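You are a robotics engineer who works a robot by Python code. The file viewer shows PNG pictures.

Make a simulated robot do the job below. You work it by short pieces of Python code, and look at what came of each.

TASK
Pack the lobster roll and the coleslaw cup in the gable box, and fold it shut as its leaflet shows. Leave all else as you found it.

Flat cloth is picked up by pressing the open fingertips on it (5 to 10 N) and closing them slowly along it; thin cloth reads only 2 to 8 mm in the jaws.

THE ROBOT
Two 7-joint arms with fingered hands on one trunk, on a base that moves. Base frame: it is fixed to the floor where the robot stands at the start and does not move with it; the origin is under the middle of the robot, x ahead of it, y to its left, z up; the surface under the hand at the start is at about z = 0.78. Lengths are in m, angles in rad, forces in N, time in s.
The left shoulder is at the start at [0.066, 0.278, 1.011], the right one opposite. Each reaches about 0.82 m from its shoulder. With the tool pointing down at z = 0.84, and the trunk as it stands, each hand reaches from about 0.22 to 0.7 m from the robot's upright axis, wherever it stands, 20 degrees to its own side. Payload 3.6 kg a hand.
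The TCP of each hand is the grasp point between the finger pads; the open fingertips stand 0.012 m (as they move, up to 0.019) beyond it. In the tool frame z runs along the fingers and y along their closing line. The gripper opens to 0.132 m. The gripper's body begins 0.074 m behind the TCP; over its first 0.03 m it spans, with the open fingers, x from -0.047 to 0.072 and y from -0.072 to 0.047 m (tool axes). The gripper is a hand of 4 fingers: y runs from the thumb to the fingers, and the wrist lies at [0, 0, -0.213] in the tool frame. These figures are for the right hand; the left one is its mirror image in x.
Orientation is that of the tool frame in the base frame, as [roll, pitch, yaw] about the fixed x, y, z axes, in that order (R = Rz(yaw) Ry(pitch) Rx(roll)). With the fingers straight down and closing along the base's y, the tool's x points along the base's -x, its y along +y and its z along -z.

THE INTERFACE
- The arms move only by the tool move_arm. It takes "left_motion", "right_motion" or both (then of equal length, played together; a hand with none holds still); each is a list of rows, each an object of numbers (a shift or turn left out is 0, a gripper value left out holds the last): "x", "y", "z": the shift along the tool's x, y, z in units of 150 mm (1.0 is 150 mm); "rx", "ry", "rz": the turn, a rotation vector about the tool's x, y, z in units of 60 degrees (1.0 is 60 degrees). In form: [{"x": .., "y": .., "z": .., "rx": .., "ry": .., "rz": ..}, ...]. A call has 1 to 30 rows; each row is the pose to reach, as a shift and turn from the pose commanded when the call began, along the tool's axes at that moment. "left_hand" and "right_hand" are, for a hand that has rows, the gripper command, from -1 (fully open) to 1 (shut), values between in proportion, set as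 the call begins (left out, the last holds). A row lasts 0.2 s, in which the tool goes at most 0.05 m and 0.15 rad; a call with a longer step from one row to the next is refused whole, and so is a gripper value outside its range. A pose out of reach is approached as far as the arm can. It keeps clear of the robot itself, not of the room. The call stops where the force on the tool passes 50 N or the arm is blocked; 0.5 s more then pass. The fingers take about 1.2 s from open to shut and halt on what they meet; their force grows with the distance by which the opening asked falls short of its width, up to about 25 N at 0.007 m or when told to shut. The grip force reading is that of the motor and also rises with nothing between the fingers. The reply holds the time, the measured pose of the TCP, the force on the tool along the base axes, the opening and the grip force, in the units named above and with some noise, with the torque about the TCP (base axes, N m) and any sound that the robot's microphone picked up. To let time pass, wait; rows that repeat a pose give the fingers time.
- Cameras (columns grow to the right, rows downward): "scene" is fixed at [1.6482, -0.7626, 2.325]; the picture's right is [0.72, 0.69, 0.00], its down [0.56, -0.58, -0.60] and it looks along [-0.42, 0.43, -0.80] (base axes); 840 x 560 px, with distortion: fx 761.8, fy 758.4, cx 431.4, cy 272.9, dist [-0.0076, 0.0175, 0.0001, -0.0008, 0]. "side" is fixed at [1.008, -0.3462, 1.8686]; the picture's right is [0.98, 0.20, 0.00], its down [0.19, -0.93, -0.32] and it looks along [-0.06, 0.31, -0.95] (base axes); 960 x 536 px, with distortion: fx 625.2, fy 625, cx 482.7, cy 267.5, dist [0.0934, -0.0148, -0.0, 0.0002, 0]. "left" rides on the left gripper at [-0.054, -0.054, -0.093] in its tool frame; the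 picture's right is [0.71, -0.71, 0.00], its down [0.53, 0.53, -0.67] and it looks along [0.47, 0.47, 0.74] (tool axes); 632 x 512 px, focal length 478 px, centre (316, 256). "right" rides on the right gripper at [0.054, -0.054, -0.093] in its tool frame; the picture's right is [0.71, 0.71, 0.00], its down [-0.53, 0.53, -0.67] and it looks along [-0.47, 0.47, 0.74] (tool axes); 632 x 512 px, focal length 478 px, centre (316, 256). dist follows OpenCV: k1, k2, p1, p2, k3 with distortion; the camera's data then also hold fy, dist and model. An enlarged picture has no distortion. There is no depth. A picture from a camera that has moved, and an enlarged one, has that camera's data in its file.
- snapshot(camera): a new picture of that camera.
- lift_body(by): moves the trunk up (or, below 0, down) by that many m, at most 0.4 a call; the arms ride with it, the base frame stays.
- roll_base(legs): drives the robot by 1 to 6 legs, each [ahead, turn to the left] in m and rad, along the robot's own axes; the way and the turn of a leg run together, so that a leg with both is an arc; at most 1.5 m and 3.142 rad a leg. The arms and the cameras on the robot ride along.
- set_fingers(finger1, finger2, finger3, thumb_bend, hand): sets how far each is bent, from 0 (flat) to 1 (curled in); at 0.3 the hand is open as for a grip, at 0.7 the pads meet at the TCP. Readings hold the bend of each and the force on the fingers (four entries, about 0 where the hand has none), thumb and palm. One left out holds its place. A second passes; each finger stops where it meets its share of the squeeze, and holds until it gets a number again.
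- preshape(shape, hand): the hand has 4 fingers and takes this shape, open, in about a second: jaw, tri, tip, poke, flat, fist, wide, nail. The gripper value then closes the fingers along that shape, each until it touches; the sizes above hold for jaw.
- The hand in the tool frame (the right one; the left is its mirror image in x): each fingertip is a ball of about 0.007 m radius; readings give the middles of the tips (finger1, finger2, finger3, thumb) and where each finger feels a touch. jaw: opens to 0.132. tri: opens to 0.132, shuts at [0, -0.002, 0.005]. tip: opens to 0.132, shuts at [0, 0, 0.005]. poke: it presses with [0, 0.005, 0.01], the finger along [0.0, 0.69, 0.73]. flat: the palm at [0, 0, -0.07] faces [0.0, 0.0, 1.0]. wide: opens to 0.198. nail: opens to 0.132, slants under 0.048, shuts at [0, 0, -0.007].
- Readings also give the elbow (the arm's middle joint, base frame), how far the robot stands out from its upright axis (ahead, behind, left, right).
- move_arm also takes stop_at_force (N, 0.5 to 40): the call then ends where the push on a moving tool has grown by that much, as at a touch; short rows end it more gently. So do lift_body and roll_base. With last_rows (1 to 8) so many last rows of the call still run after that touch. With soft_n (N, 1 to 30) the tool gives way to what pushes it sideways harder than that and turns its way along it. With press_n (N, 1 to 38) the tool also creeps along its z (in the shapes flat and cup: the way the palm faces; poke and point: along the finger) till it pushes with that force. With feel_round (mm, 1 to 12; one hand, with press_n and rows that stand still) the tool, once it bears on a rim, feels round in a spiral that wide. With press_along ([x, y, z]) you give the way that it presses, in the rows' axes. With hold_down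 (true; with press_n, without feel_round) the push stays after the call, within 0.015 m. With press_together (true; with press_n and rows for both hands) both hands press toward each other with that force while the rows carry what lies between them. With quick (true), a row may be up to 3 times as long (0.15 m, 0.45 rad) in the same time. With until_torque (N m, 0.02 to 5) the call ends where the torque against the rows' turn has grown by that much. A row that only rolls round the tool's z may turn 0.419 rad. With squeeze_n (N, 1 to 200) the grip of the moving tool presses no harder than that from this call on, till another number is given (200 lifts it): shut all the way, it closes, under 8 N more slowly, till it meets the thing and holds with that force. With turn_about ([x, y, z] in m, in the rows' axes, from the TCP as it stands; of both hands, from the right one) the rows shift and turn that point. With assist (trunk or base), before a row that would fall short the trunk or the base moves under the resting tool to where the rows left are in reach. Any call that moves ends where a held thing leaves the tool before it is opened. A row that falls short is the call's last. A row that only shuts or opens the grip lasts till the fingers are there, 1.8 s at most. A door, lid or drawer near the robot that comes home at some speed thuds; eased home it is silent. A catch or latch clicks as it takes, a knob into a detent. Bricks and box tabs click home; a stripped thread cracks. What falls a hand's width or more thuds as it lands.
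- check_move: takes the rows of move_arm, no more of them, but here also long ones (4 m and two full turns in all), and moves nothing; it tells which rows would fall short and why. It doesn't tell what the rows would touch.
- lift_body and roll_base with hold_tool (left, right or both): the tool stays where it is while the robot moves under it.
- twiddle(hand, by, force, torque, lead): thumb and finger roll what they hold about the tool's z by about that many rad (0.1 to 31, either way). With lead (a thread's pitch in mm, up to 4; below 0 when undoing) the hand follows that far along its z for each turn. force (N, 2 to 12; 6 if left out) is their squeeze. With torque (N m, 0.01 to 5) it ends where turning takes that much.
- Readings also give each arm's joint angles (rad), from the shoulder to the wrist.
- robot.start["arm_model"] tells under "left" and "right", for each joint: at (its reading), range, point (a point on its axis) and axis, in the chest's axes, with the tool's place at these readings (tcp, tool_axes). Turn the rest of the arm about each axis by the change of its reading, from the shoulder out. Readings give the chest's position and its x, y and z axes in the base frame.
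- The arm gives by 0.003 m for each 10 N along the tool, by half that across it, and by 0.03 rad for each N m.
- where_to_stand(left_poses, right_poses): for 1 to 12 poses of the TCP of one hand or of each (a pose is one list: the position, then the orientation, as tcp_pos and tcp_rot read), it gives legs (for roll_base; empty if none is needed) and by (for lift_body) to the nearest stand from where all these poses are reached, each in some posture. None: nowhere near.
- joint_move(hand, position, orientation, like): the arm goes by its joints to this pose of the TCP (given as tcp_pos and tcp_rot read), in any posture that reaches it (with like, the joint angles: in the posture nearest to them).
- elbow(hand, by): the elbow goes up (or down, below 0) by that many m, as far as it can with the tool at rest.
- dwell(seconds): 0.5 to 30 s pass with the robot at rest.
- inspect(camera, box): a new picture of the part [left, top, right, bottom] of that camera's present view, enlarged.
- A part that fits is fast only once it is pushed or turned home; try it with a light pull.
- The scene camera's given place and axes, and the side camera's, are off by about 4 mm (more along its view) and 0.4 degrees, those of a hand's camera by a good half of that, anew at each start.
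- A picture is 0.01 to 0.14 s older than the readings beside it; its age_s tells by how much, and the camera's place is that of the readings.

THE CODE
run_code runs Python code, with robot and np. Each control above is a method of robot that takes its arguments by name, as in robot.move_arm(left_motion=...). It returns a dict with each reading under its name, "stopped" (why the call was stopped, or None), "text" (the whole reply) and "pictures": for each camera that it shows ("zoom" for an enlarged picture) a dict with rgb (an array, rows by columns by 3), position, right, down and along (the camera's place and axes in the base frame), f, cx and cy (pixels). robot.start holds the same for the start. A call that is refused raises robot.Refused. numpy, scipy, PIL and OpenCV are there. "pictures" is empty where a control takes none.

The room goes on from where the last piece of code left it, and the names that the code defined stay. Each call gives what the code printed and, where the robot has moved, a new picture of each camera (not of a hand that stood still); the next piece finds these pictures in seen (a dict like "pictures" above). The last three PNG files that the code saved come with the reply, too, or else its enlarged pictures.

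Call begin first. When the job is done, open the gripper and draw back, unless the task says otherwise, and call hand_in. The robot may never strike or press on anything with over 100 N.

Request:
begin()

```text
The code runs in /workdir/runs/start0.
time_s: 0.0
left_tcp_pos: [0.4376, 0.2998, 0.9612]
left_tcp_rot: [-3.141, -0.002, -3.141]
left_contact_force: [0.3, 0.2, 0.7]
left_moment: [-0.01, 0.0, -0.01]
left_grip_width: 0.1319
left_grip_force: 0.1
left_shape: jaw
left_bend: [0.3, 0.3, 0.3, 0.3]
left_finger forces: [0.0, 0.1, 0.0, 0.0, 0.0, 0.1]
left_fingertips: [[-0.0734, 0.0002, 0.0057], [-0.0002, 0.0733, 0.0054], [0.073, 0.0, 0.0053], [-0.0006, -0.0726, 0.0056]]
left_joint angles: [1.419, 1.211, -0.691, 1.857, -1.346, 2.011, -0.546]
left_elbow: [0.2798, 0.5041, 1.0469]
right_tcp_pos: [0.4767, -0.0753, 1.0262]
right_tcp_rot: [-3.141, -0.001, 3.141]
right_contact_force: [-0.1, 0.4, 0.9]
right_moment: [-0.01, 0.0, 0.0]
right_grip_width: 0.132
right_grip_force: 0.0
right_shape: jaw
right_bend: [0.3, 0.3, 0.3, 0.3]
right_finger forces: [0.1, 0.0, 0.0, 0.0, 0.1, 0.0]
right_fingertips: [[0.072, -0.0001, 0.0056], [0.0003, 0.0716, 0.0048], [-0.0715, -0.0004, 0.0047], [0.0003, -0.0728, 0.0053]]
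right_joint angles: [1.885, 0.602, -0.935, 1.34, 1.759, -2.011, -0.34]
right_elbow: [0.3605, -0.3107, 1.1132]
trunk travel left (down, up): [-0.275, 0.401]
robot x, y, heading: [0.0023, -0.0002, 0.001]
stands out: [0.557, 0.25, 0.579, 0.382]
chest position: [0.0247, 0.0004, 0.9972]
chest axes: [[0.9932, 0.0, -0.1162], [0.0, 1.0, 0.0], [0.1162, 0.0, 0.9932]]
at 0 s; pictures: scene, right, left, side
```

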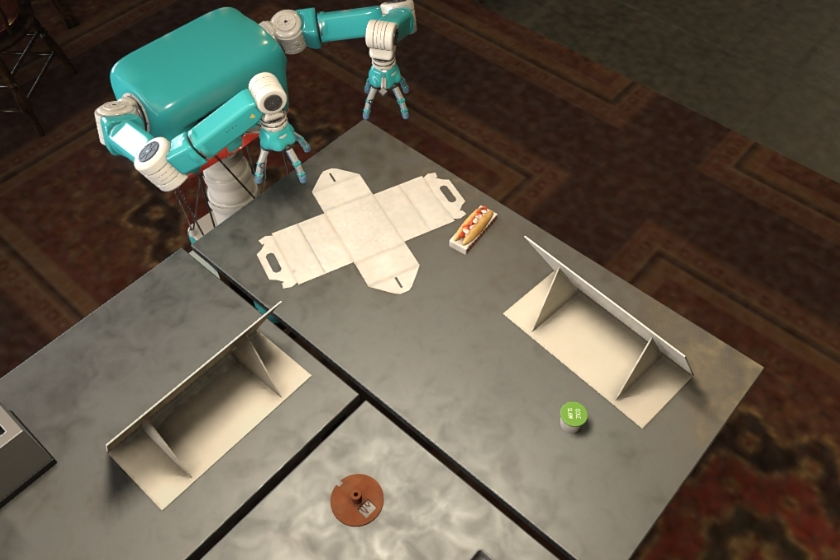

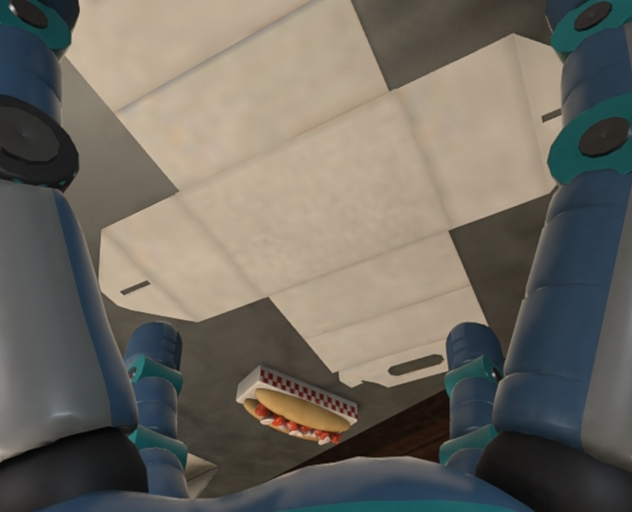

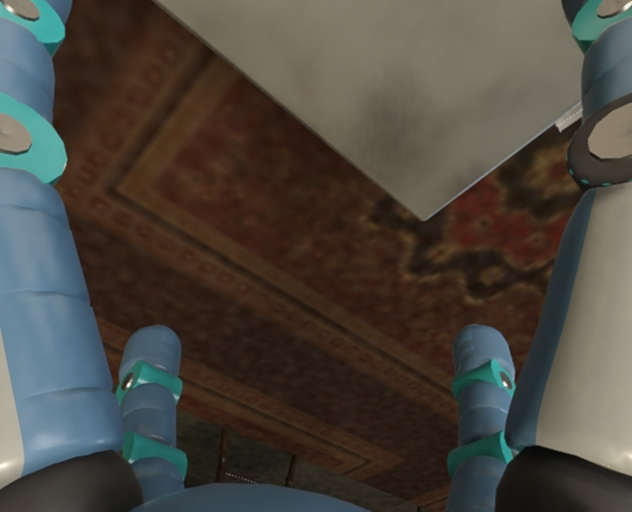

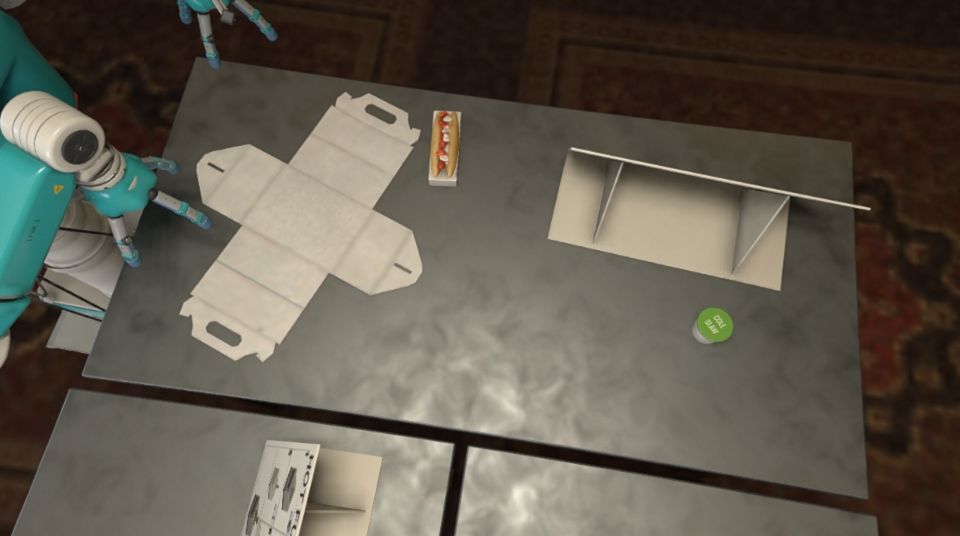

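```python
import os, json
from PIL import Image
print(robot.start.keys())
print(robot.start['arm_model'])
for k,v in robot.start['pictures'].items():
    print(k,{a:(b if a!='rgb' else b.shape) for a,b in v.items()})
r=robot.inspect(camera='side', box=[200,400,400,536])
Image.fromarray(r['pictures']['zoom']['rgb']).save('a.png')
r=robot.inspect(camera='side', box=[150,70,490,380])
Image.fromarray(r['pictures']['zoom']['rgb']).save('b.png')
print({a:(b if a!='rgb' else b.shape) for a,b in r['pictures']['zoom'].items()})
```

```text
dict_keys(['stopped', 'text', 'time_s', 'left_tcp_pos', 'left_tcp_rot', 'left_contact_force', 'left_moment', 'left_grip_width', 'left_grip_force', 'left_shape', 'left_bend', 'left_finger forces', 'left_fingertips', 'left_joint angles', 'left_elbow', 'right_tcp_pos', 'right_tcp_rot', 'right_contact_force', 'right_moment', 'right_grip_width', 'right_grip_force', 'right_shape', 'right_bend', 'right_finger forces', 'right_fingertips', 'right_joint angles', 'right_elbow', 'trunk travel left (down, up)', 'robot x, y, heading', 'stands out', 'chest position', 'chest axes', 'pictures', 'arm_model'])
{'left': {'at': [1.41965, 1.21039, -0.69063, 1.85668, -1.34495, 2.01079, -0.54576], 'range': [[-1.15192, 2.96706], [-0.40143, 2.56563], [-2.56563, 2.56563], [0.03491, 2.51327], [-2.86234, 2.86234], [-2.00713, 2.00713], [-3.00197, 3.00197]], 'point': [[0.0188, 0.2145, 0.0014], [0.0386, 0.2775, 0.0177], [0.0954, 0.3507, 0.0314], [0.2456, 0.5047, 0.079], [0.3061, 0.4505, 0.1316], [0.3877, 0.2991, 0.2251], [0.3941, 0.2991, 0.1705]], 'axis': [[0.0003, -0.9553, -0.2956], [0.1496, -0.2922, 0.9446], [-0.6062, -0.7818, -0.1458], [0.5068, -0.2385, -0.8284], [-0.417, 0.7732, -0.4778], [0.8488, 0.5192, 0.0994], [-0.1163, 0.0, 0.9932]], 'slides': [False, False, False,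 False, False, False, False], 'tcp': [0.4125, 0.2991, 0.0137], 'tool_axes': [[-0.9932, -0.0001, -0.1163], [-0.0001, 1.0, 0.0], [0.1163, 0.0, -0.9932]]}, 'right': {'at': [1.88583, 0.60179, -0.93532, 1.33989, 1.75964, -2.01079, -0.33999], 'range': [[-1.15192, 2.96706], [-0.40143, 2.56563], [-2.56563, 2.56563], [0.03491, 2.51327], [-2.86234, 2.86234], [-2.00713, 2.00713], [-3.00197, 3.00197]], 'point': [[0.0188, -0.2146, 0.0014], [0.0379, -0.2749, 0.0266], [0.1228, -0.2933, 0.0613], [0.3222, -0.3093, 0.1536], [0.3707, -0.2424, 0.2038], [0.4196, -0.0753, 0.2935], [0.426, -0.0753, 0.2388]], 'axis': [[-0.0003, -0.9554, 0.2955], [0.3108, -0.2809, -0.908], [0.9074, -0.1966, 0.3714], [-0.418, -0.3315, 0.8458], [0.2496, 0.8533, 0.4578], [0.9364, -0.3331, 0.1103], [0.1168, -0.0004, -0.9932]], 'slides': [False, False, False, False, False, False, False], 'tcp': [0.4444, -0.0754, 0.082], 'tool_axes': [[-0.9932, -0.0004, -0.1168], [-0.0004, 1.0, -0.0005], [0.1168, -0.0004, -0.9932]]}}
scene {'position': array([ 1.6482, -0.7626,  2.325 ]), 'right': array([0.7191, 0.6949, 0.    ]), 'down': array([ 0.5572, -0.5766, -0.5975]), 'along': array([-0.4152,  0.4297, -0.8019]), 'f': 761.8, 'cx': 431.4, 'cy': 272.9, 'fy': 758.4, 'dist': array([-0.0076,  0.0175,  0.0001, -0.0008,  0.    ]), 'model': 'radial', 'age_s': 0.041, 'rgb': (560, 840, 3)}
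right {'position': array([ 0.4243, -0.1285,  1.1185]), 'right': array([-0.7074,  0.7068, -0.001 ]), 'down': array([0.526 , 0.5272, 0.6674]), 'along': array([ 0.4722,  0.4715, -0.7448]), 'f': 478.3, 'cx': 316.0, 'cy': 256.0, 'age_s': 0.033, 'rgb': (512, 632, 3)}
left {'position': array([0.4909, 0.2451, 1.0548]), 'right': array([-7.064e-01, -7.078e-01, -3.000e-04]), 'down': array([-0.5262,  0.525 ,  0.6689]), 'along': array([-0.4733,  0.4727, -0.7433]), 'f': 478.3, 'cx': 316.0, 'cy': 256.0, 'age_s': 0.027, 'rgb': (512, 632, 3)}
side {'position': array([ 1.008 , -0.3462,  1.8686]), 'right': array([0.9796, 0.2008, 0.    ]), 'down': array([ 0.1902, -0.9281, -0.32  ]), 'along': array([-0.0643,  0.3135, -0.9474]), 'f': 625.2, 'cx': 482.7, 'cy': 267.5, 'fy': 625.0, 'dist': array([ 0.0934, -0.0148, -0.    ,  0.0002,  0.    ]), 'model': 'radial', 'age_s': 0.041, 'rgb': (536, 960, 3)}
{'position': array([ 1.008 , -0.3462,  1.8686]), 'right': array([0.9796, 0.2008, 0.    ]), 'down': array([ 0.1902, -0.9281, -0.32  ]), 'along': array([-0.0643,  0.3135, -0.9474]), 'f': 1091.4, 'cx': 757.1, 'cy': 341.7, 'age_s': 0.041, 'rgb': (538, 960, 3)}
at 0 s; pictures: a.png, b.png
```

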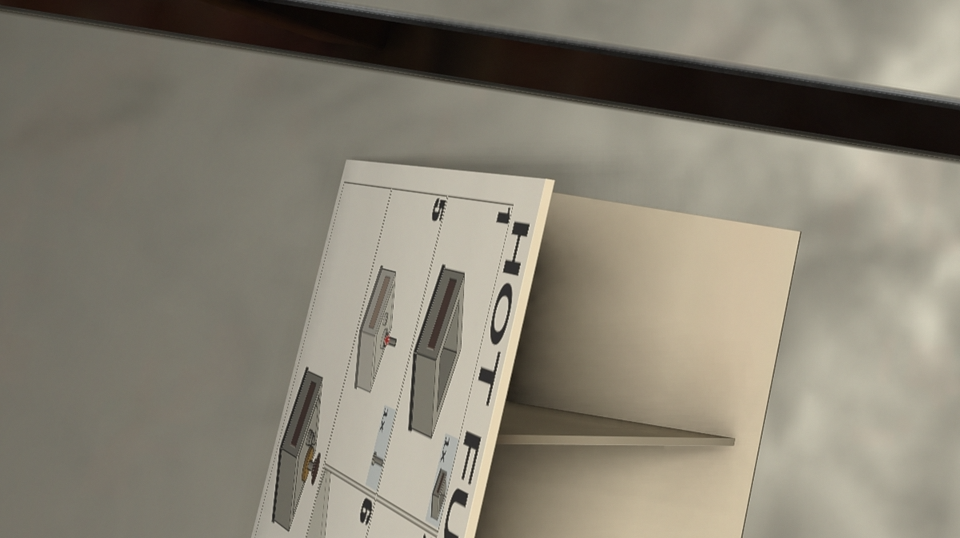

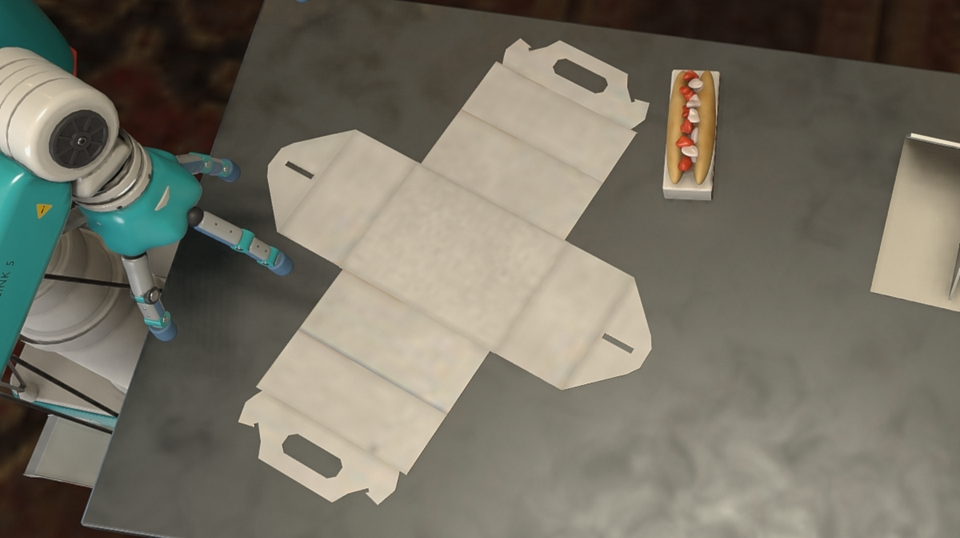

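```python
import cv2
from scipy.spatial.transform import Rotation as Rot
np.set_printoptions(precision=4,suppress=True,linewidth=160)
def ray(c,u,v):
    fy=c.get('fy',c['f'])
    if 'dist' in c:
        K=np.array([[c['f'],0,c['cx']],[0,fy,c['cy']],[0,0,1.]])
        p=cv2.undistortPoints(np.array([[[u,v]]],float),K,np.array(c['dist'],float))[0,0]
    else: p=[(u-c['cx'])/c['f'],(v-c['cy'])/fy]
    d=np.array(c['along'])+p[0]*np.array(c['right'])+p[1]*np.array(c['down'])
    return np.array(c['position'],float),d/np.linalg.norm(d)
def bp(c,u,v,z=0.78):
    o,d=ray(c,u,v); return o+d*(z-o[2])/d[2]
def proj(c,P):
    P=np.atleast_2d(P)-np.array(c['position'])
    x=P@c['right']/(P@c['along']); y=P@c['down']/(P@c['along'])
    if 'dist' in c:
        k1,k2,p1,p2,k3=c['dist']; r2=x*x+y*y; f=1+k1*r2+k2*r2**2+k3*r2**3
        x,y=x*f+2*p1*x*y+p2*(r2+2*x*x), y*f+p1*(r2+2*y*y)+2*p2*x*y
    return np.stack([c['cx']+c['f']*x,c['cy']+c.get('fy',c['f'])*y],1)
def tri(*obs):
    A=np.zeros((3,3));b=np.zeros(3);R=[]
    for c,u,v in obs:
        o,d=ray(c,u,v);M=np.eye(3)-np.outer(d,d);A+=M;b+=M@o;R.append((M,o))
    p=np.linalg.solve(A,b)
    return p,[round(float(np.linalg.norm(M@(p-o))),4) for M,o in R]
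S0=robot.start['pictures']
sd,sc=S0['side'],S0['scene']
for n,a,b in [('tab near left',(196,58),(365,121)),('tab far left',(851,142),(763,368)),('tab near right',(83,375),(192,246)),('stand top a',(571,149),(525,237)),('stand top b',(870,209),(691,360)),('stand base a',(549,238),(503,314)),('stand base b',(780,290),(642,427)),('cup',(715,324),(573,414)),('slotA',(215,167),(332,177)),('slotB',(402,268),(399,283))]:
    print(n,tri((sd,*a),(sc,*b)))
for p in [(867,497),(70,390),(455,443),(468,447),(877,517)]: print(p,bp(sd,*p))
```

```text
tab near left (array([0.1746, 0.4408, 0.6207]), [0.0068, 0.0068])
tab far left (array([1.591 , 0.4294, 0.7414]), [0.0004, 0.0004])
tab near right (array([ 0.3092, -0.3013,  0.7563]), [0.0103, 0.0103])
stand top a (array([1.0451, 0.1606, 1.0039]), [0.0026, 0.0026])
stand top b (array([1.4872, 0.1465, 1.0016]), [0.0032, 0.0032])
stand base a (array([1.0458, 0.1138, 0.7428]), [0.0029, 0.0029])
stand base b (array([1.4728, 0.0918, 0.7555]), [0.0032, 0.0032])
cup (array([ 1.3508, -0.0104,  0.7992]), [0.0023, 0.0023])
slotA (array([0.3619, 0.1425, 0.7175]), [0.0076, 0.0076])
slotB (array([0.7818, 0.0048, 0.7287]), [0.0065, 0.0065])
(867, 497) [ 1.6046 -0.2387  0.78  ]
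(70, 390) [ 0.3043 -0.3348  0.78  ]
(455, 443) [ 0.9509 -0.2979  0.78  ]
(468, 447) [ 0.9735 -0.2998  0.78  ]
(877, 517) [ 1.6186 -0.2649  0.78  ]
at 0 s; pictures: none, as the robot has not moved
```

```python
def zoom(cam,box,name):
    r=robot.inspect(camera=cam, box=box); z=r['pictures']['zoom']
    Image.fromarray(z['rgb']).save(name); return z
zsc=zoom('scene',[240,150,510,310],'a.png')
zsd=zoom('side',[160,80,480,370],'b.png')
zl=zoom('scene',[480,210,740,440],'c.png')
```

```text
at 0 s; pictures: a.png, b.png, c.png
```

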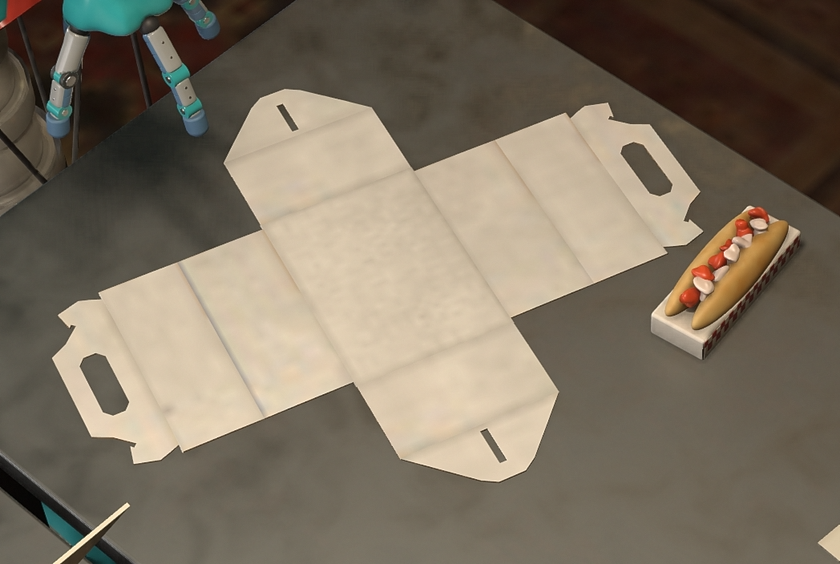

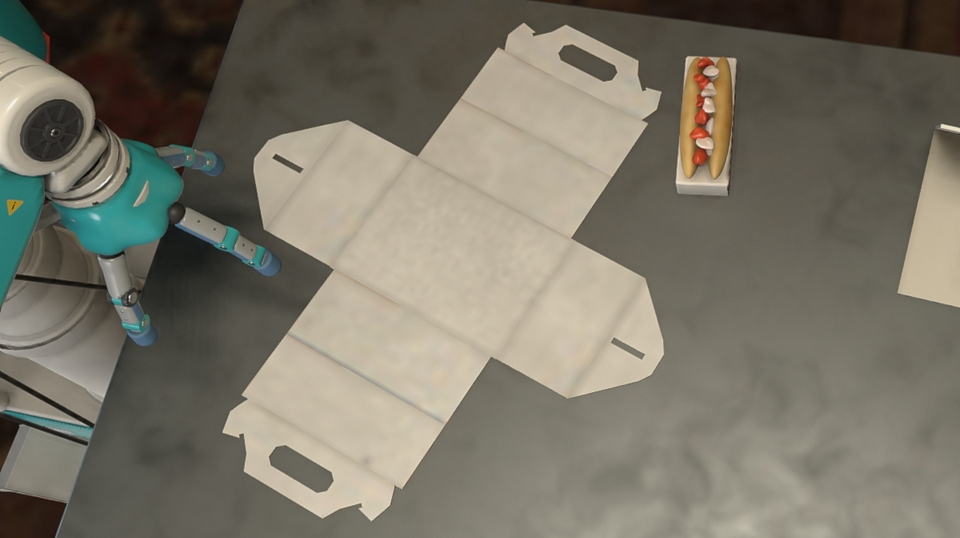

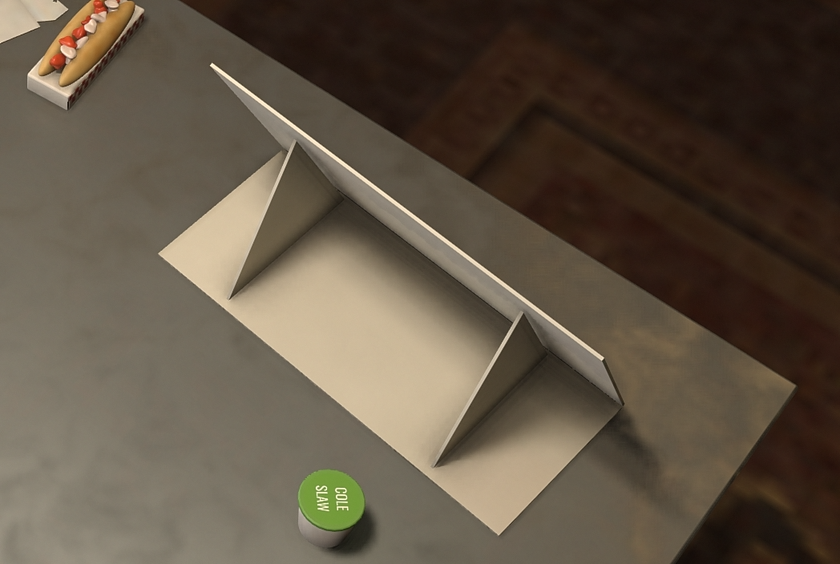

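```python
rt=S0['right']
pts={'b_nl':((419,156),(414,170),(450,230)),'b_nr':((333,269),(261,229),(389,90)),'b_fr':((492,357),(354,383),(178,191)),'b_fl':((571,238),(511,317),(270,297))}
for n,(a,b,c) in pts.items():
    print(n,tri((zsd,*a),(zsc,*b)),tri((zsd,*a),(rt,*c)),tri((zsc,*b),(rt,*c)))
# try alt. ordering
alt={'b_nl':(450,230),'b_nr':(389,90),'b_fr':(178,191),'b_fl':(270,297)}
for k,c in alt.items(): print(k,bp(rt,*c,0.78),bp(rt,*c,0.75),bp(zsd,*pts[k][0],0.78),bp(zsc,*pts[k][1],0.78))
```

```text
b_nl (array([0.5041, 0.1756, 0.7246]), [0.0059, 0.0059]) (array([0.5288, 0.1429, 0.7864]), [0.0008, 0.0008]) (array([0.5349, 0.1585, 0.7664]), [0.0014, 0.0014])
b_nr (array([0.4606, 0.0272, 0.7322]), [0.0078, 0.0078]) (array([0.485 , 0.0026, 0.7924]), [0.0012, 0.0012]) (array([0.4901, 0.0157, 0.7657]), [0.0009, 0.0009])
b_fr (array([ 0.6528, -0.0352,  0.7387]), [0.0072, 0.0072]) (array([ 0.6643, -0.0524,  0.7866]), [0.0018, 0.0018]) (array([ 0.6766, -0.0455,  0.7709]), [0.0015, 0.0015])
b_fl (array([0.6942, 0.1119, 0.7307]), [0.006, 0.006]) (array([0.7068, 0.086 , 0.7863]), [0.002, 0.002]) (array([0.7197, 0.0969, 0.7711]), [0.0011, 0.0011])
b_nl [0.5306 0.1491 0.78  ] [0.54   0.1737 0.75  ] [0.5265 0.1449 0.78  ] [0.5455 0.1488 0.78  ]
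b_nr [0.4873 0.0089 0.78  ] [0.4929 0.0211 0.75  ] [0.4794 0.0053 0.78  ] [0.5006 0.0096 0.78  ]
b_fr [ 0.6694 -0.0491  0.78  ] [ 0.6911 -0.0421  0.75  ] [ 0.6623 -0.0525  0.78  ] [ 0.6822 -0.048   0.78  ]
b_fl [0.7125 0.0924 0.78  ] [0.738 0.112 0.75 ] [0.7057 0.0865 0.78  ] [0.7254 0.0908 0.78  ]
at 0 s; pictures: none, as the robot has not moved
```

```python
def ortho(c,x0,x1,y0,y1,z,res):
    # picture: right = +x, up = +y
    xs=np.arange(x0,x1,res); ys=np.arange(y1,y0,-res)
    X,Y=np.meshgrid(xs,ys); P=np.stack([X.ravel(),Y.ravel(),np.full(X.size,z)],1)
    uv=proj(c,P).astype(np.float32); front=((P-np.array(c['position']))@c['along'])>0.02
    uv[~front]=-10
    return cv2.remap(np.ascontiguousarray(c['rgb']),uv[:,0].reshape(X.shape),uv[:,1].reshape(X.shape),cv2.INTER_CUBIC)
def grid(im,x0,x1,y0,y1,res,step):
    im=im.copy()
    for x in np.arange(np.ceil(x0/step)*step,x1,step):
        u=int(round((x-x0)/res)); cv2.line(im,(u,0),(u,im.shape[0]),(0,255,255),1); cv2.putText(im,'%.2f'%x,(u+2,12),0,0.4,(255,255,0),1)
    for y in np.arange(np.ceil(y0/step)*step,y1,step):
        v=int(round((y1-y)/res)); cv2.line(im,(0,v),(im.shape[1],v),(0,255,255),1); cv2.putText(im,'%.2f'%y,(2,v-2),0,0.4,(255,255,0),1)
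    return im
def gam(im,g=0.6): return (255*(im/255.)**g).astype(np.uint8)
im=grid(gam(ortho(sc,-2,3,-1.5,3,0,0.005)),-2,3,-1.5,3,0.005,0.5); Image.fromarray(im).save('a.png')
im=grid(gam(ortho(sd,-0.2,2,-0.8,0.8,0.78,0.002),0.8),-0.2,2,-0.8,0.8,0.002,0.2); Image.fromarray(im).save('b.png')
im=grid(gam(ortho(S0['left'],-2,3,-1.5,3,0,0.005)),-2,3,-1.5,3,0.005,0.5); Image.fromarray(im).save('c.png')
```

```text
at 0 s; pictures: a.png, b.png, c.png
```

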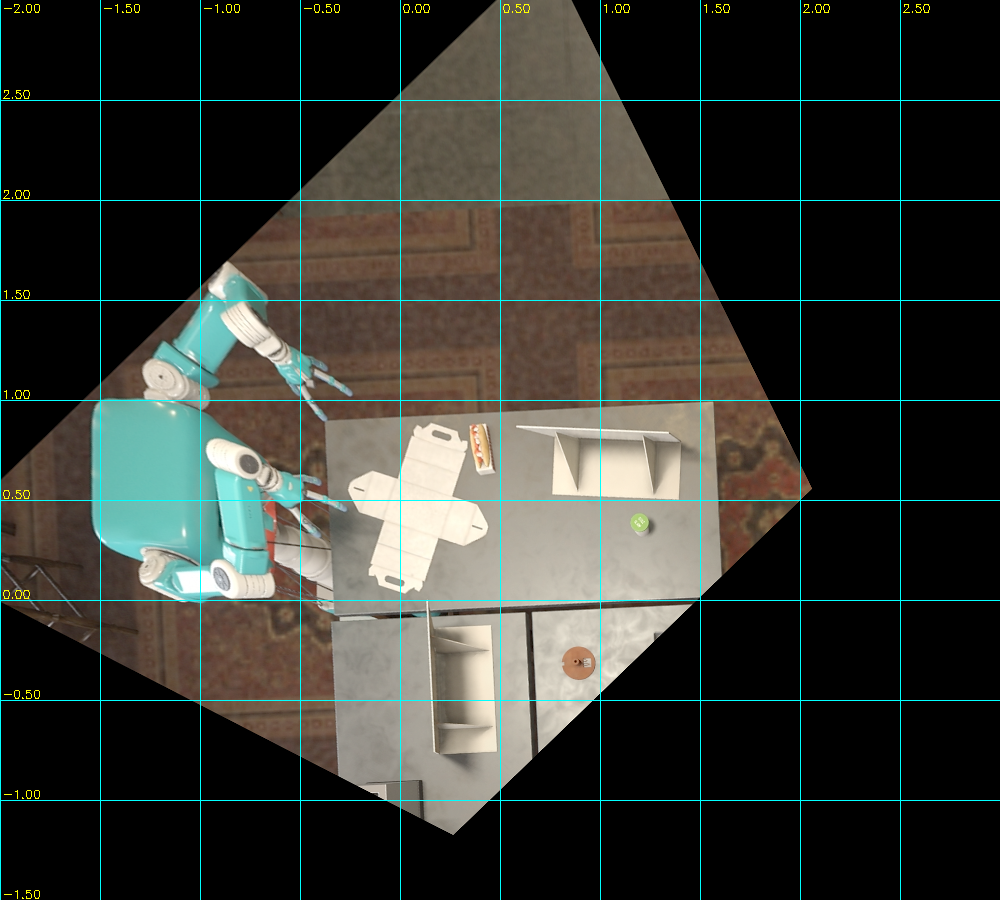

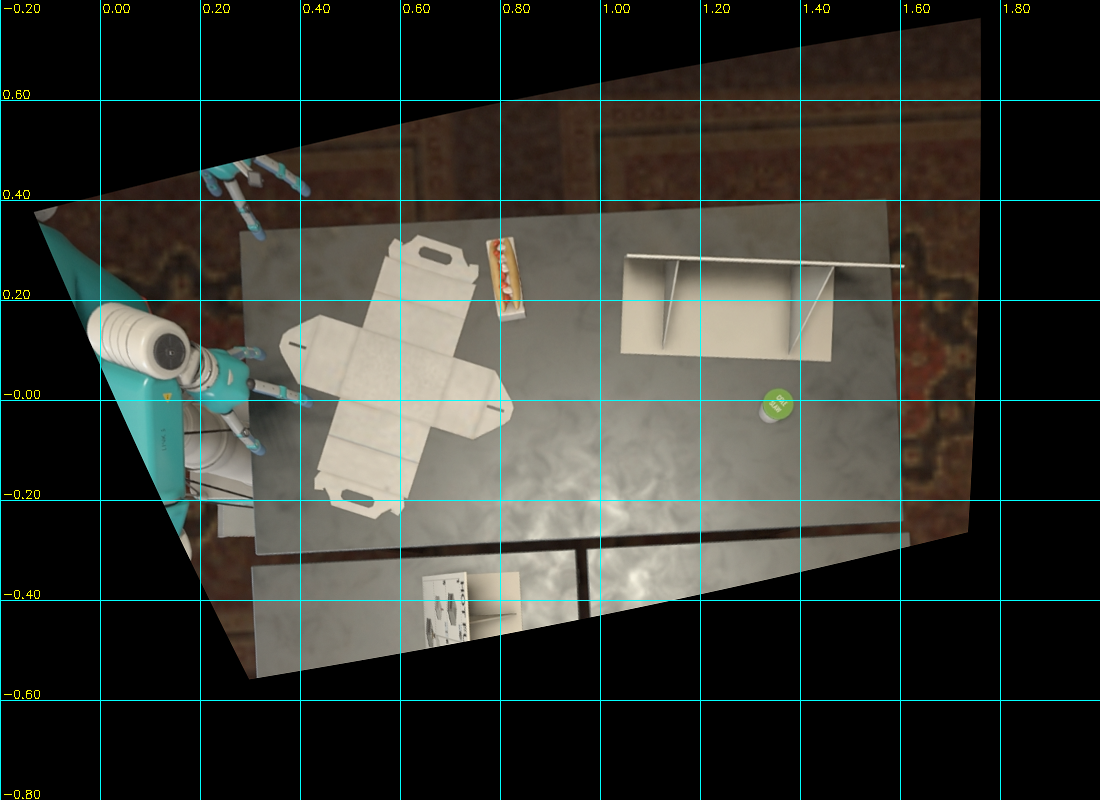

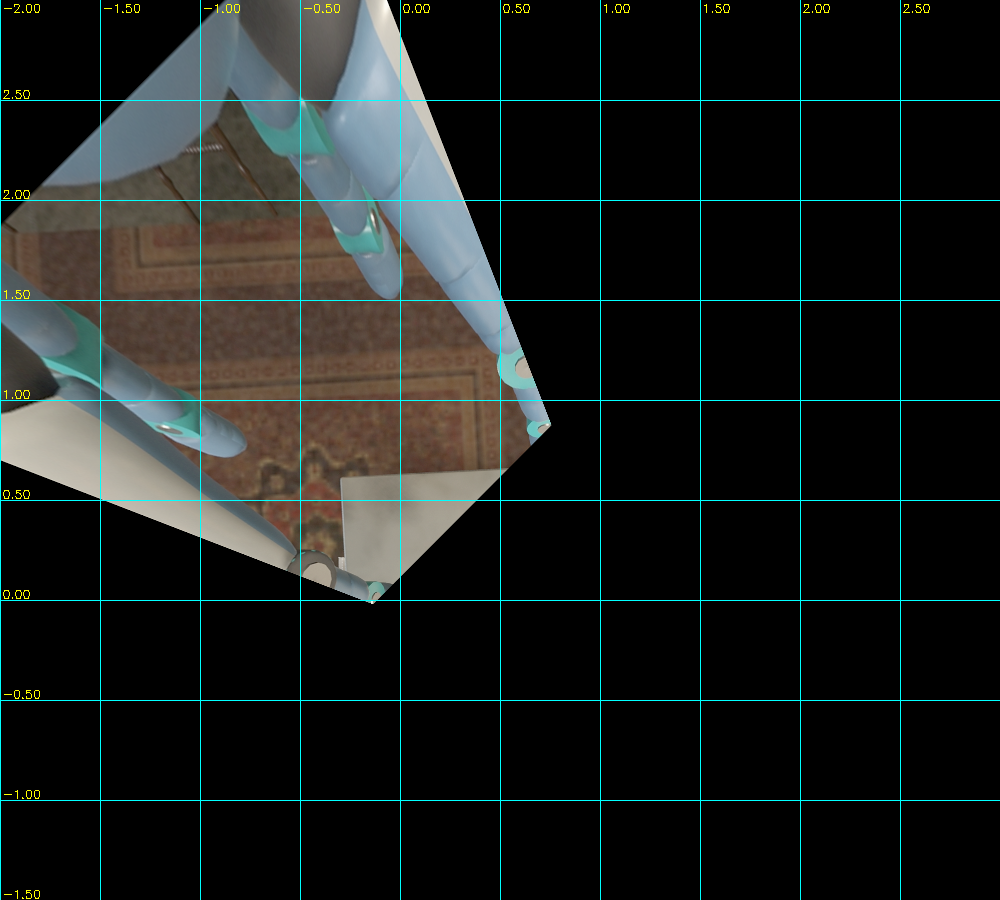

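```python
last=dict(robot.start)
def upd(r):
    for k,v in r.items():
        if k!='pictures': last[k]=v
    return r
def pose(h): return np.array(last[h+'_tcp_pos'],float), Rot.from_euler('xyz',last[h+'_tcp_rot']).as_matrix()
def show(hs=('left','right'),fing=False):
    print('t',last['time_s'],'stopped',last.get('stopped'),'base',last['robot x, y, heading'],'chest',last['chest position'])
    for h in ([hs] if isinstance(hs,str) else hs):
        print(' ',h,'p',last[h+'_tcp_pos'],'rot',last[h+'_tcp_rot'],'F',last[h+'_contact_force'],'w',last[h+'_grip_width'],'gf',last[h+'_grip_force'],'elb',last[h+'_elbow'])
        if fing: print('    bend',last[h+'_bend'],'ff',last[h+'_finger forces'],'tips',last[h+'_fingertips'],'q',last[h+'_joint angles'])
r=upd(robot.lift_body(by=0.15)); print(r['text'])
r=upd(robot.roll_base(legs=[[-0.25,0],[0,np.pi/2],[1.0,0],[0,-np.pi/2]])); show()
```

```text
time_s: 2.3
left_tcp_pos: [0.4377, 0.2997, 1.1123]
left_tcp_rot: [-3.141, -0.004, -3.141]
left_contact_force: [-0.3, 0.4, -0.4]
left_moment: [-0.02, 0.0, -0.01]
left_grip_width: 0.1319
left_grip_force: 0.1
left_shape: jaw
left_bend: [0.3, 0.3, 0.3, 0.3]
left_finger forces: [0.0, 0.1, 0.0, 0.1, 0.0, 0.0]
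left_fingertips: [[-0.0734, 0.0002, 0.0057], [-0.0002, 0.0733, 0.0054], [0.073, 0.0, 0.0053], [-0.0006, -0.0726, 0.0056]]
left_joint angles: [1.367, 1.15, -0.731, 1.777, -1.384, 2.011, -0.597]
left_elbow: [0.2678, 0.4961, 1.1974]
right_tcp_pos: [0.4778, -0.0748, 1.1747]
right_tcp_rot: [-3.141, -0.002, 3.14]
right_contact_force: [0.5, 0.1, -0.4]
right_moment: [0.0, -0.01, 0.02]
right_grip_width: 0.132
right_grip_force: 0.2
right_shape: jaw
right_bend: [0.3, 0.3, 0.3, 0.3]
right_finger forces: [0.0, 0.1, 0.0, 0.1, 0.0, 0.0]
right_fingertips: [[0.072, -0.0001, 0.0056], [0.0003, 0.0716, 0.0048], [-0.0715, -0.0004, 0.0047], [0.0003, -0.0728, 0.0053]]
right_joint angles: [1.813, 0.548, -0.946, 1.234, 1.721, -2.009, -0.424]
right_elbow: [0.3436, -0.3003, 1.2642]
trunk travel left (down, up): [-0.425, 0.251]
robot x, y, heading: [0.0023, -0.0002, 0.001]
stands out: [0.559, 0.25, 0.571, 0.374]
chest position: [0.0072, 0.0003, 1.1462]
chest axes: [[0.9995, 0.0, -0.0306], [0.0, 1.0, 0.0], [0.0306, 0.0, 0.9995]]
t 17.2 stopped None base [-0.2133, 1.0542, -0.017] chest [-0.2058, 1.0518, 1.1453]
  left p [0.228, 1.3419, 1.1124] rot [-3.141, -0.002, 3.129] F [-0.5, -0.2, -1.0] w 0.1319 gf 0.0 elb [0.0608, 1.5437, 1.1961]
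  right p [0.2616, 0.9669, 1.1765] rot [-3.141, -0.002, 3.128] F [-0.1, 0.2, -0.4] w 0.132 gf 0.0 elb [0.1267, 0.7473, 1.2635]
at 17 s; pictures: scene, right, left, side
```

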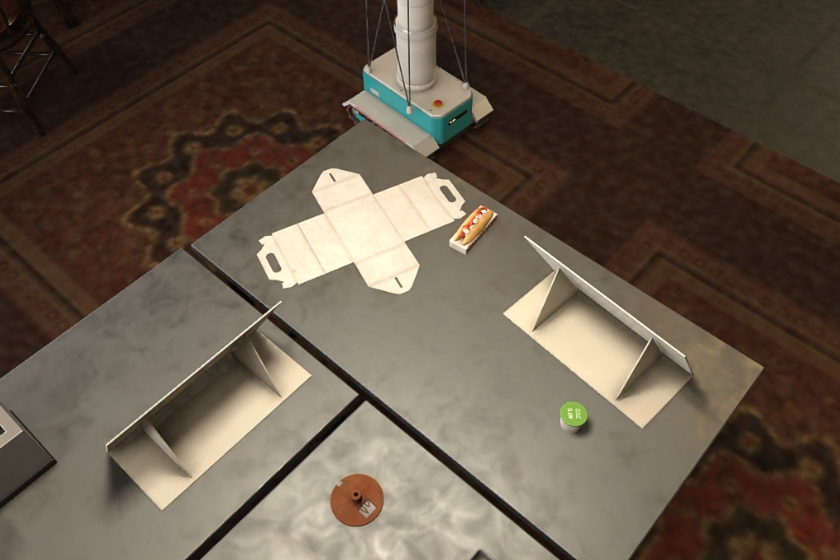

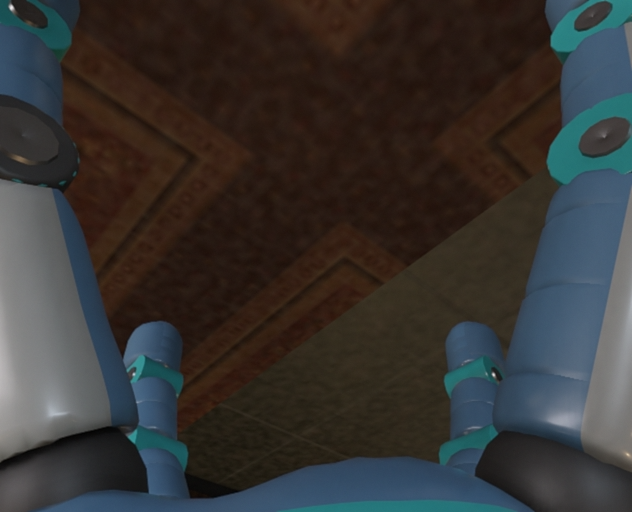

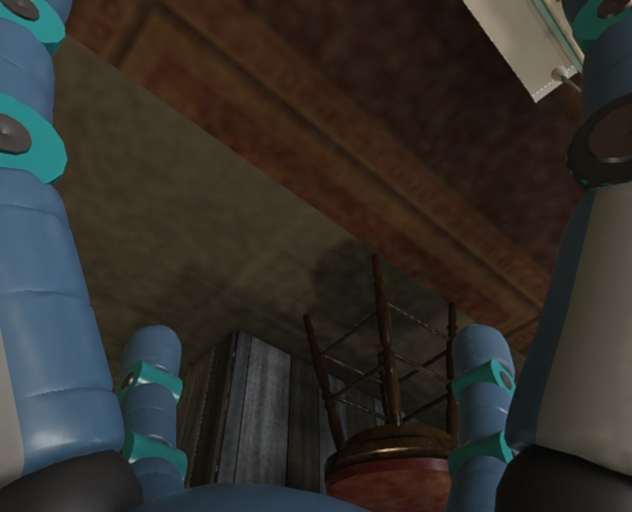

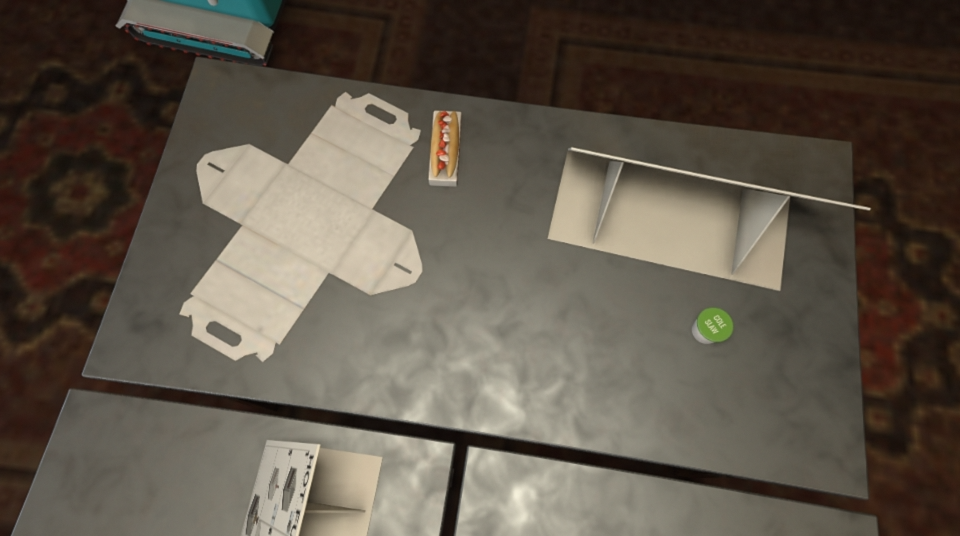

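```python
r=upd(robot.roll_base(legs=[[1.35,0],[0,-np.pi/2+0.017]])); show()
```

```text
t 28.3 stopped None base [1.1847, 1.0458, -1.58] chest [1.1814, 1.0392, 1.1463]
  left p [1.4731, 0.6073, 1.1108] rot [3.141, -0.003, 1.561] F [-0.4, -0.8, 0.4] w 0.1319 gf 0.1 elb [1.6756, 0.7724, 1.1967]
  right p [1.0979, 0.5685, 1.1753] rot [-3.141, 0.0, 1.561] F [-0.1, -0.3, -0.5] w 0.132 gf 0.1 elb [0.878, 0.7038, 1.2607]
at 28 s; pictures: scene, right, left, side
```

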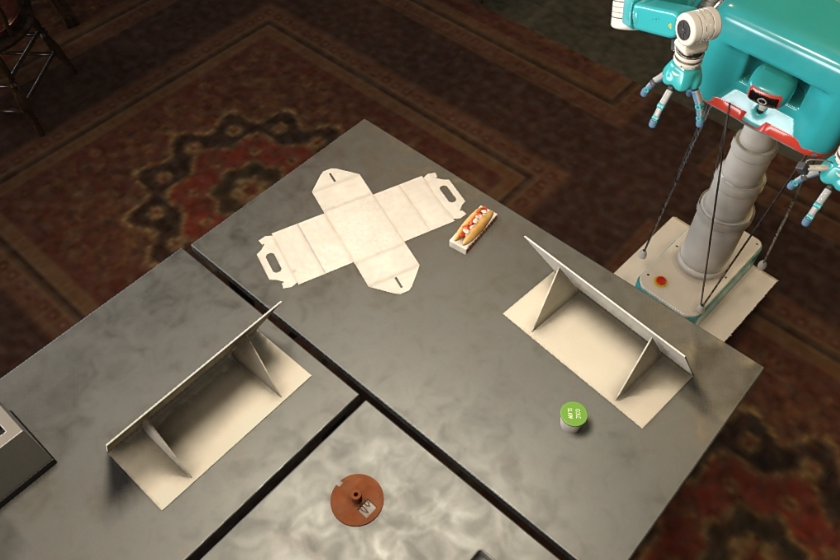

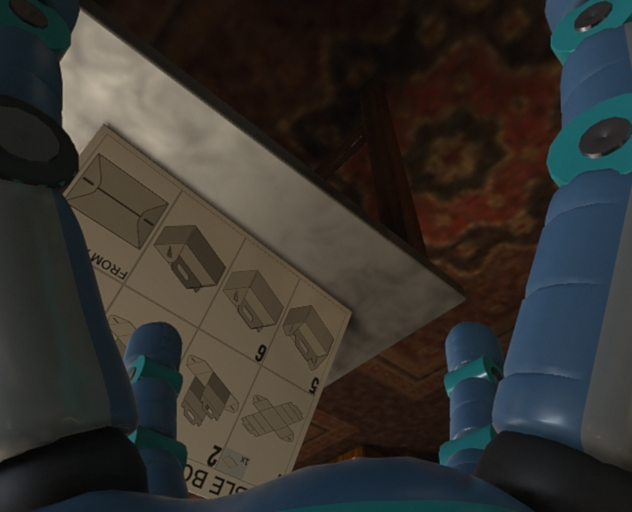

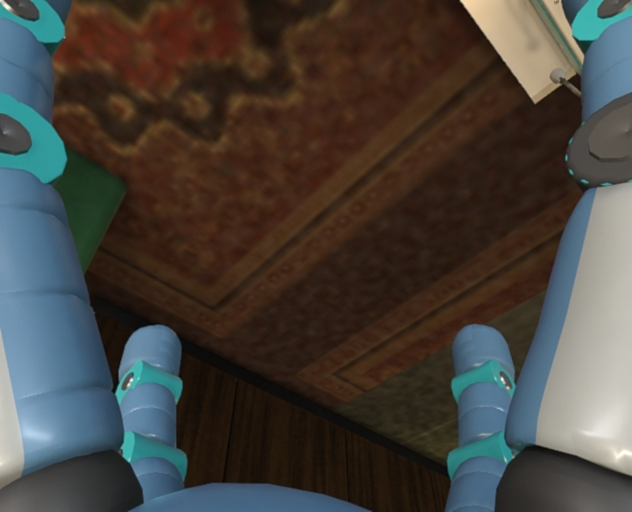

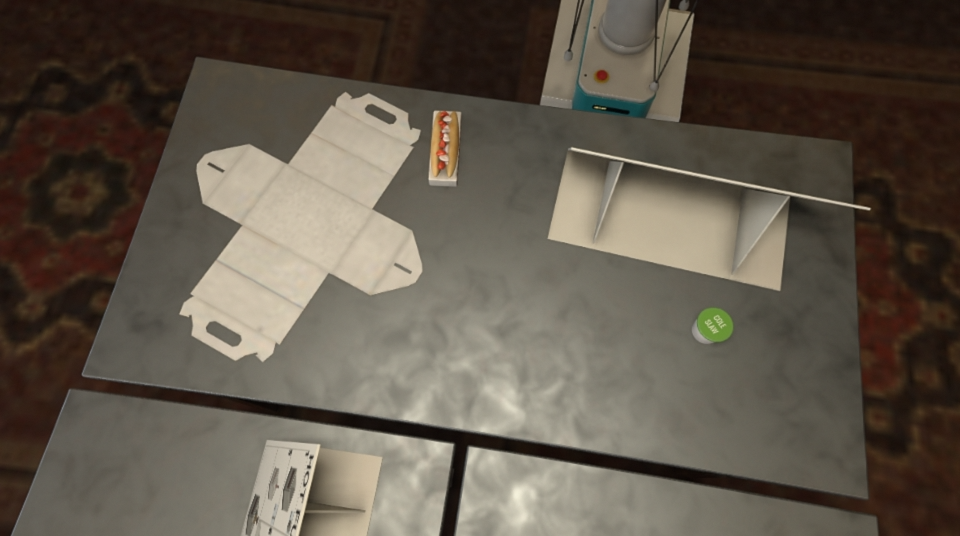

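```python
CAMP={'right':np.array([0.054,-0.054,-0.093]),'left':np.array([-0.054,-0.054,-0.093])}
CAMA={'right':np.array([-0.4722,0.4715,0.7448]),'left':np.array([0.4722,0.4715,0.7448])}
def Rz(a): return Rot.from_euler('z',a).as_matrix()
def Rax(ax,a): ax=np.array(ax,float); return Rot.from_rotvec(ax/np.linalg.norm(ax)*a).as_matrix()
DOWN=np.diag([-1.,1,-1])
def Rdown(yaw): return Rz(yaw)@DOWN
def rows_from(p0,R0,poses):
    out=[]
    for p,R in poses:
        d=R0.T@(np.array(p)-p0)/0.15; rv=Rot.from_matrix(R0.T@R).as_rotvec()/(np.pi/3)
        out.append(dict(x=float(d[0]),y=float(d[1]),z=float(d[2]),rx=float(rv[0]),ry=float(rv[1]),rz=float(rv[2])))
    return out
def interp(p0,R0,p1,R1,step=0.04,astep=0.12,n=None):
    rv=Rot.from_matrix(R0.T@R1).as_rotvec()
    if n is None: n=max(1,int(np.ceil(max(np.linalg.norm(np.array(p1)-p0)/step,np.linalg.norm(rv)/astep))))
    return [(p0+(np.array(p1)-p0)*k/n,R0@Rot.from_rotvec(rv*k/n).as_matrix()) for k in range(1,n+1)]
def path(h,wps,step=0.04,astep=0.12):
    p,R=pose(h); out=[]
    for p1,R1 in wps:
        p1=p if p1 is None else np.array(p1,float); R1=R if R1 is None else R1
        out+=interp(p,R,p1,R1,step,astep); p,R=p1,R1
    return out
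def run(h,poses,grip=None,**kw):
    r=None
    for i in range(0,len(poses),30):
        p0,R0=pose(h); a={h+'_motion':rows_from(p0,R0,poses[i:i+30])}
        if grip is not None: a[h+'_hand']=grip
        r=upd(robot.move_arm(**a,**kw))
        if r['stopped']: print('STOPPED',r['stopped']); break
    return r
def go(h,p=None,R=None,step=0.04,astep=0.12,grip=None,**kw):
    r=run(h,path(h,[(p,R)],step,astep),grip,**kw)
    if p is not None and not r['stopped']:
        e=np.linalg.norm(pose(h)[0]-p)
        if e>0.004: print('off by',round(e,4),r['text'][-300:])
    return r
def chk(h,wps):
    p0,R0=pose(h); r=robot.check_move(**{h+'_motion':rows_from(p0,R0,wps)}); print(r['text']); return r
def snap(cam,name=None):
    r=upd(robot.snapshot(camera=cam)); c=r['pictures'][cam]
    if name: Image.fromarray(c['rgb']).save(name)
    return c
def campose(h,cp,target,roll=0):
    # tool pose with camera at cp looking at target, tool z as near to straight down as can be
    a=np.array(target,float)-cp; a/=np.linalg.norm(a)
    R,_=Rot.align_vectors([a,[0,0,-1]],[CAMA[h]/np.linalg.norm(CAMA[h]),[0,0,1]],weights=[1e4,1]); R=Rax(a,roll)@R.as_matrix()
    return np.array(cp)-R@CAMP[h],R
p,R=campose('right',np.array([1.24,0.63,1.07]),[1.26,0.23,0.84]); print(p,Rot.from_matrix(R).as_euler('xyz'))
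chk('right',[(p,R)])
```

```text
[1.2451 0.5285 1.0056] [2.9124 0.2237 0.8102]
every row is in reach
right fingertips at the last pose, as now bent (base frame): [[1.295, 0.579, 0.986], [1.3, 0.483, 1.018], [1.198, 0.478, 1.018], [1.193, 0.575, 0.986]]
at 28 s; pictures: scene, side
```

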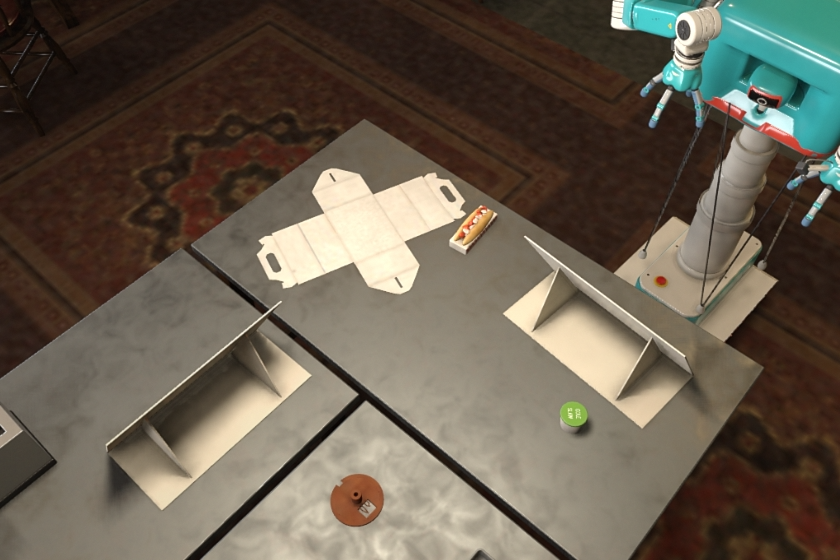

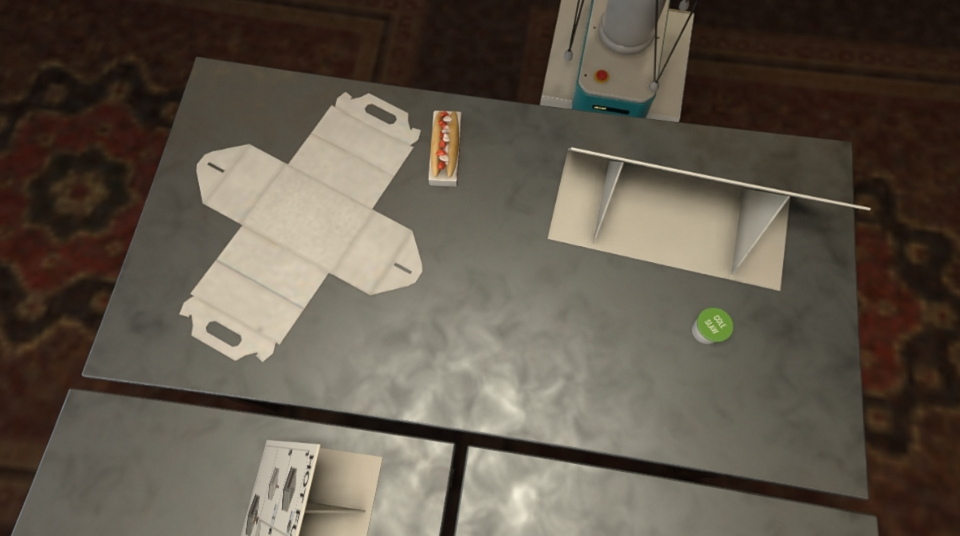

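```python
upd(robot.preshape(shape='wide',hand='right'))
p,R=campose('right',np.array([1.25,0.66,1.07]),[1.26,0.23,0.85])
go('right',p,R); show('right',True)
c=snap('right'); 
Image.fromarray(gam(c['rgb'][::-1,::-1],0.7)).resize((1264,1024),Image.LANCZOS).save('a.png')
```

```text
off by 0.0047 t the tool's z of: [2.443, -3.665]
trunk travel left (down, up): [-0.423, 0.253]
robot x, y, heading: [1.1827, 1.0459, -1.578]
stands out: [0.569, 0.26, 0.568, 0.348]
chest position: [1.1838, 1.0395, 1.145]
chest axes: [[-0.0086, -0.9995, -0.0307], [1.0, -0.0086, 0.0003], [-0.0005, -0.0307, 0.9995]]
t 31.2 stopped None base [1.1827, 1.0459, -1.578] chest [1.1838, 1.0395, 1.145]
  right p [1.2503, 0.5512, 1.01] rot [2.876, 0.258, 0.762] F [-0.2, 0.8, -0.5] w 0.1959 gf 0.1 elb [0.9682, 0.6993, 1.2096]
    bend [0.0, 0.0, 0.0, 0.05] ff [0.0, 0.0, 0.1, 0.1, 0.1, 0.0] tips [[0.1044, -0.0002, -0.0165], [-0.0002, 0.1043, -0.0175], [-0.1046, 0.0001, -0.0178], [-0.0002, -0.104, -0.0171]] q [1.765, 0.239, -1.306, 1.326, 1.347, -1.506, 0.649]
at 31 s; pictures: scene, right, side, a.png
```

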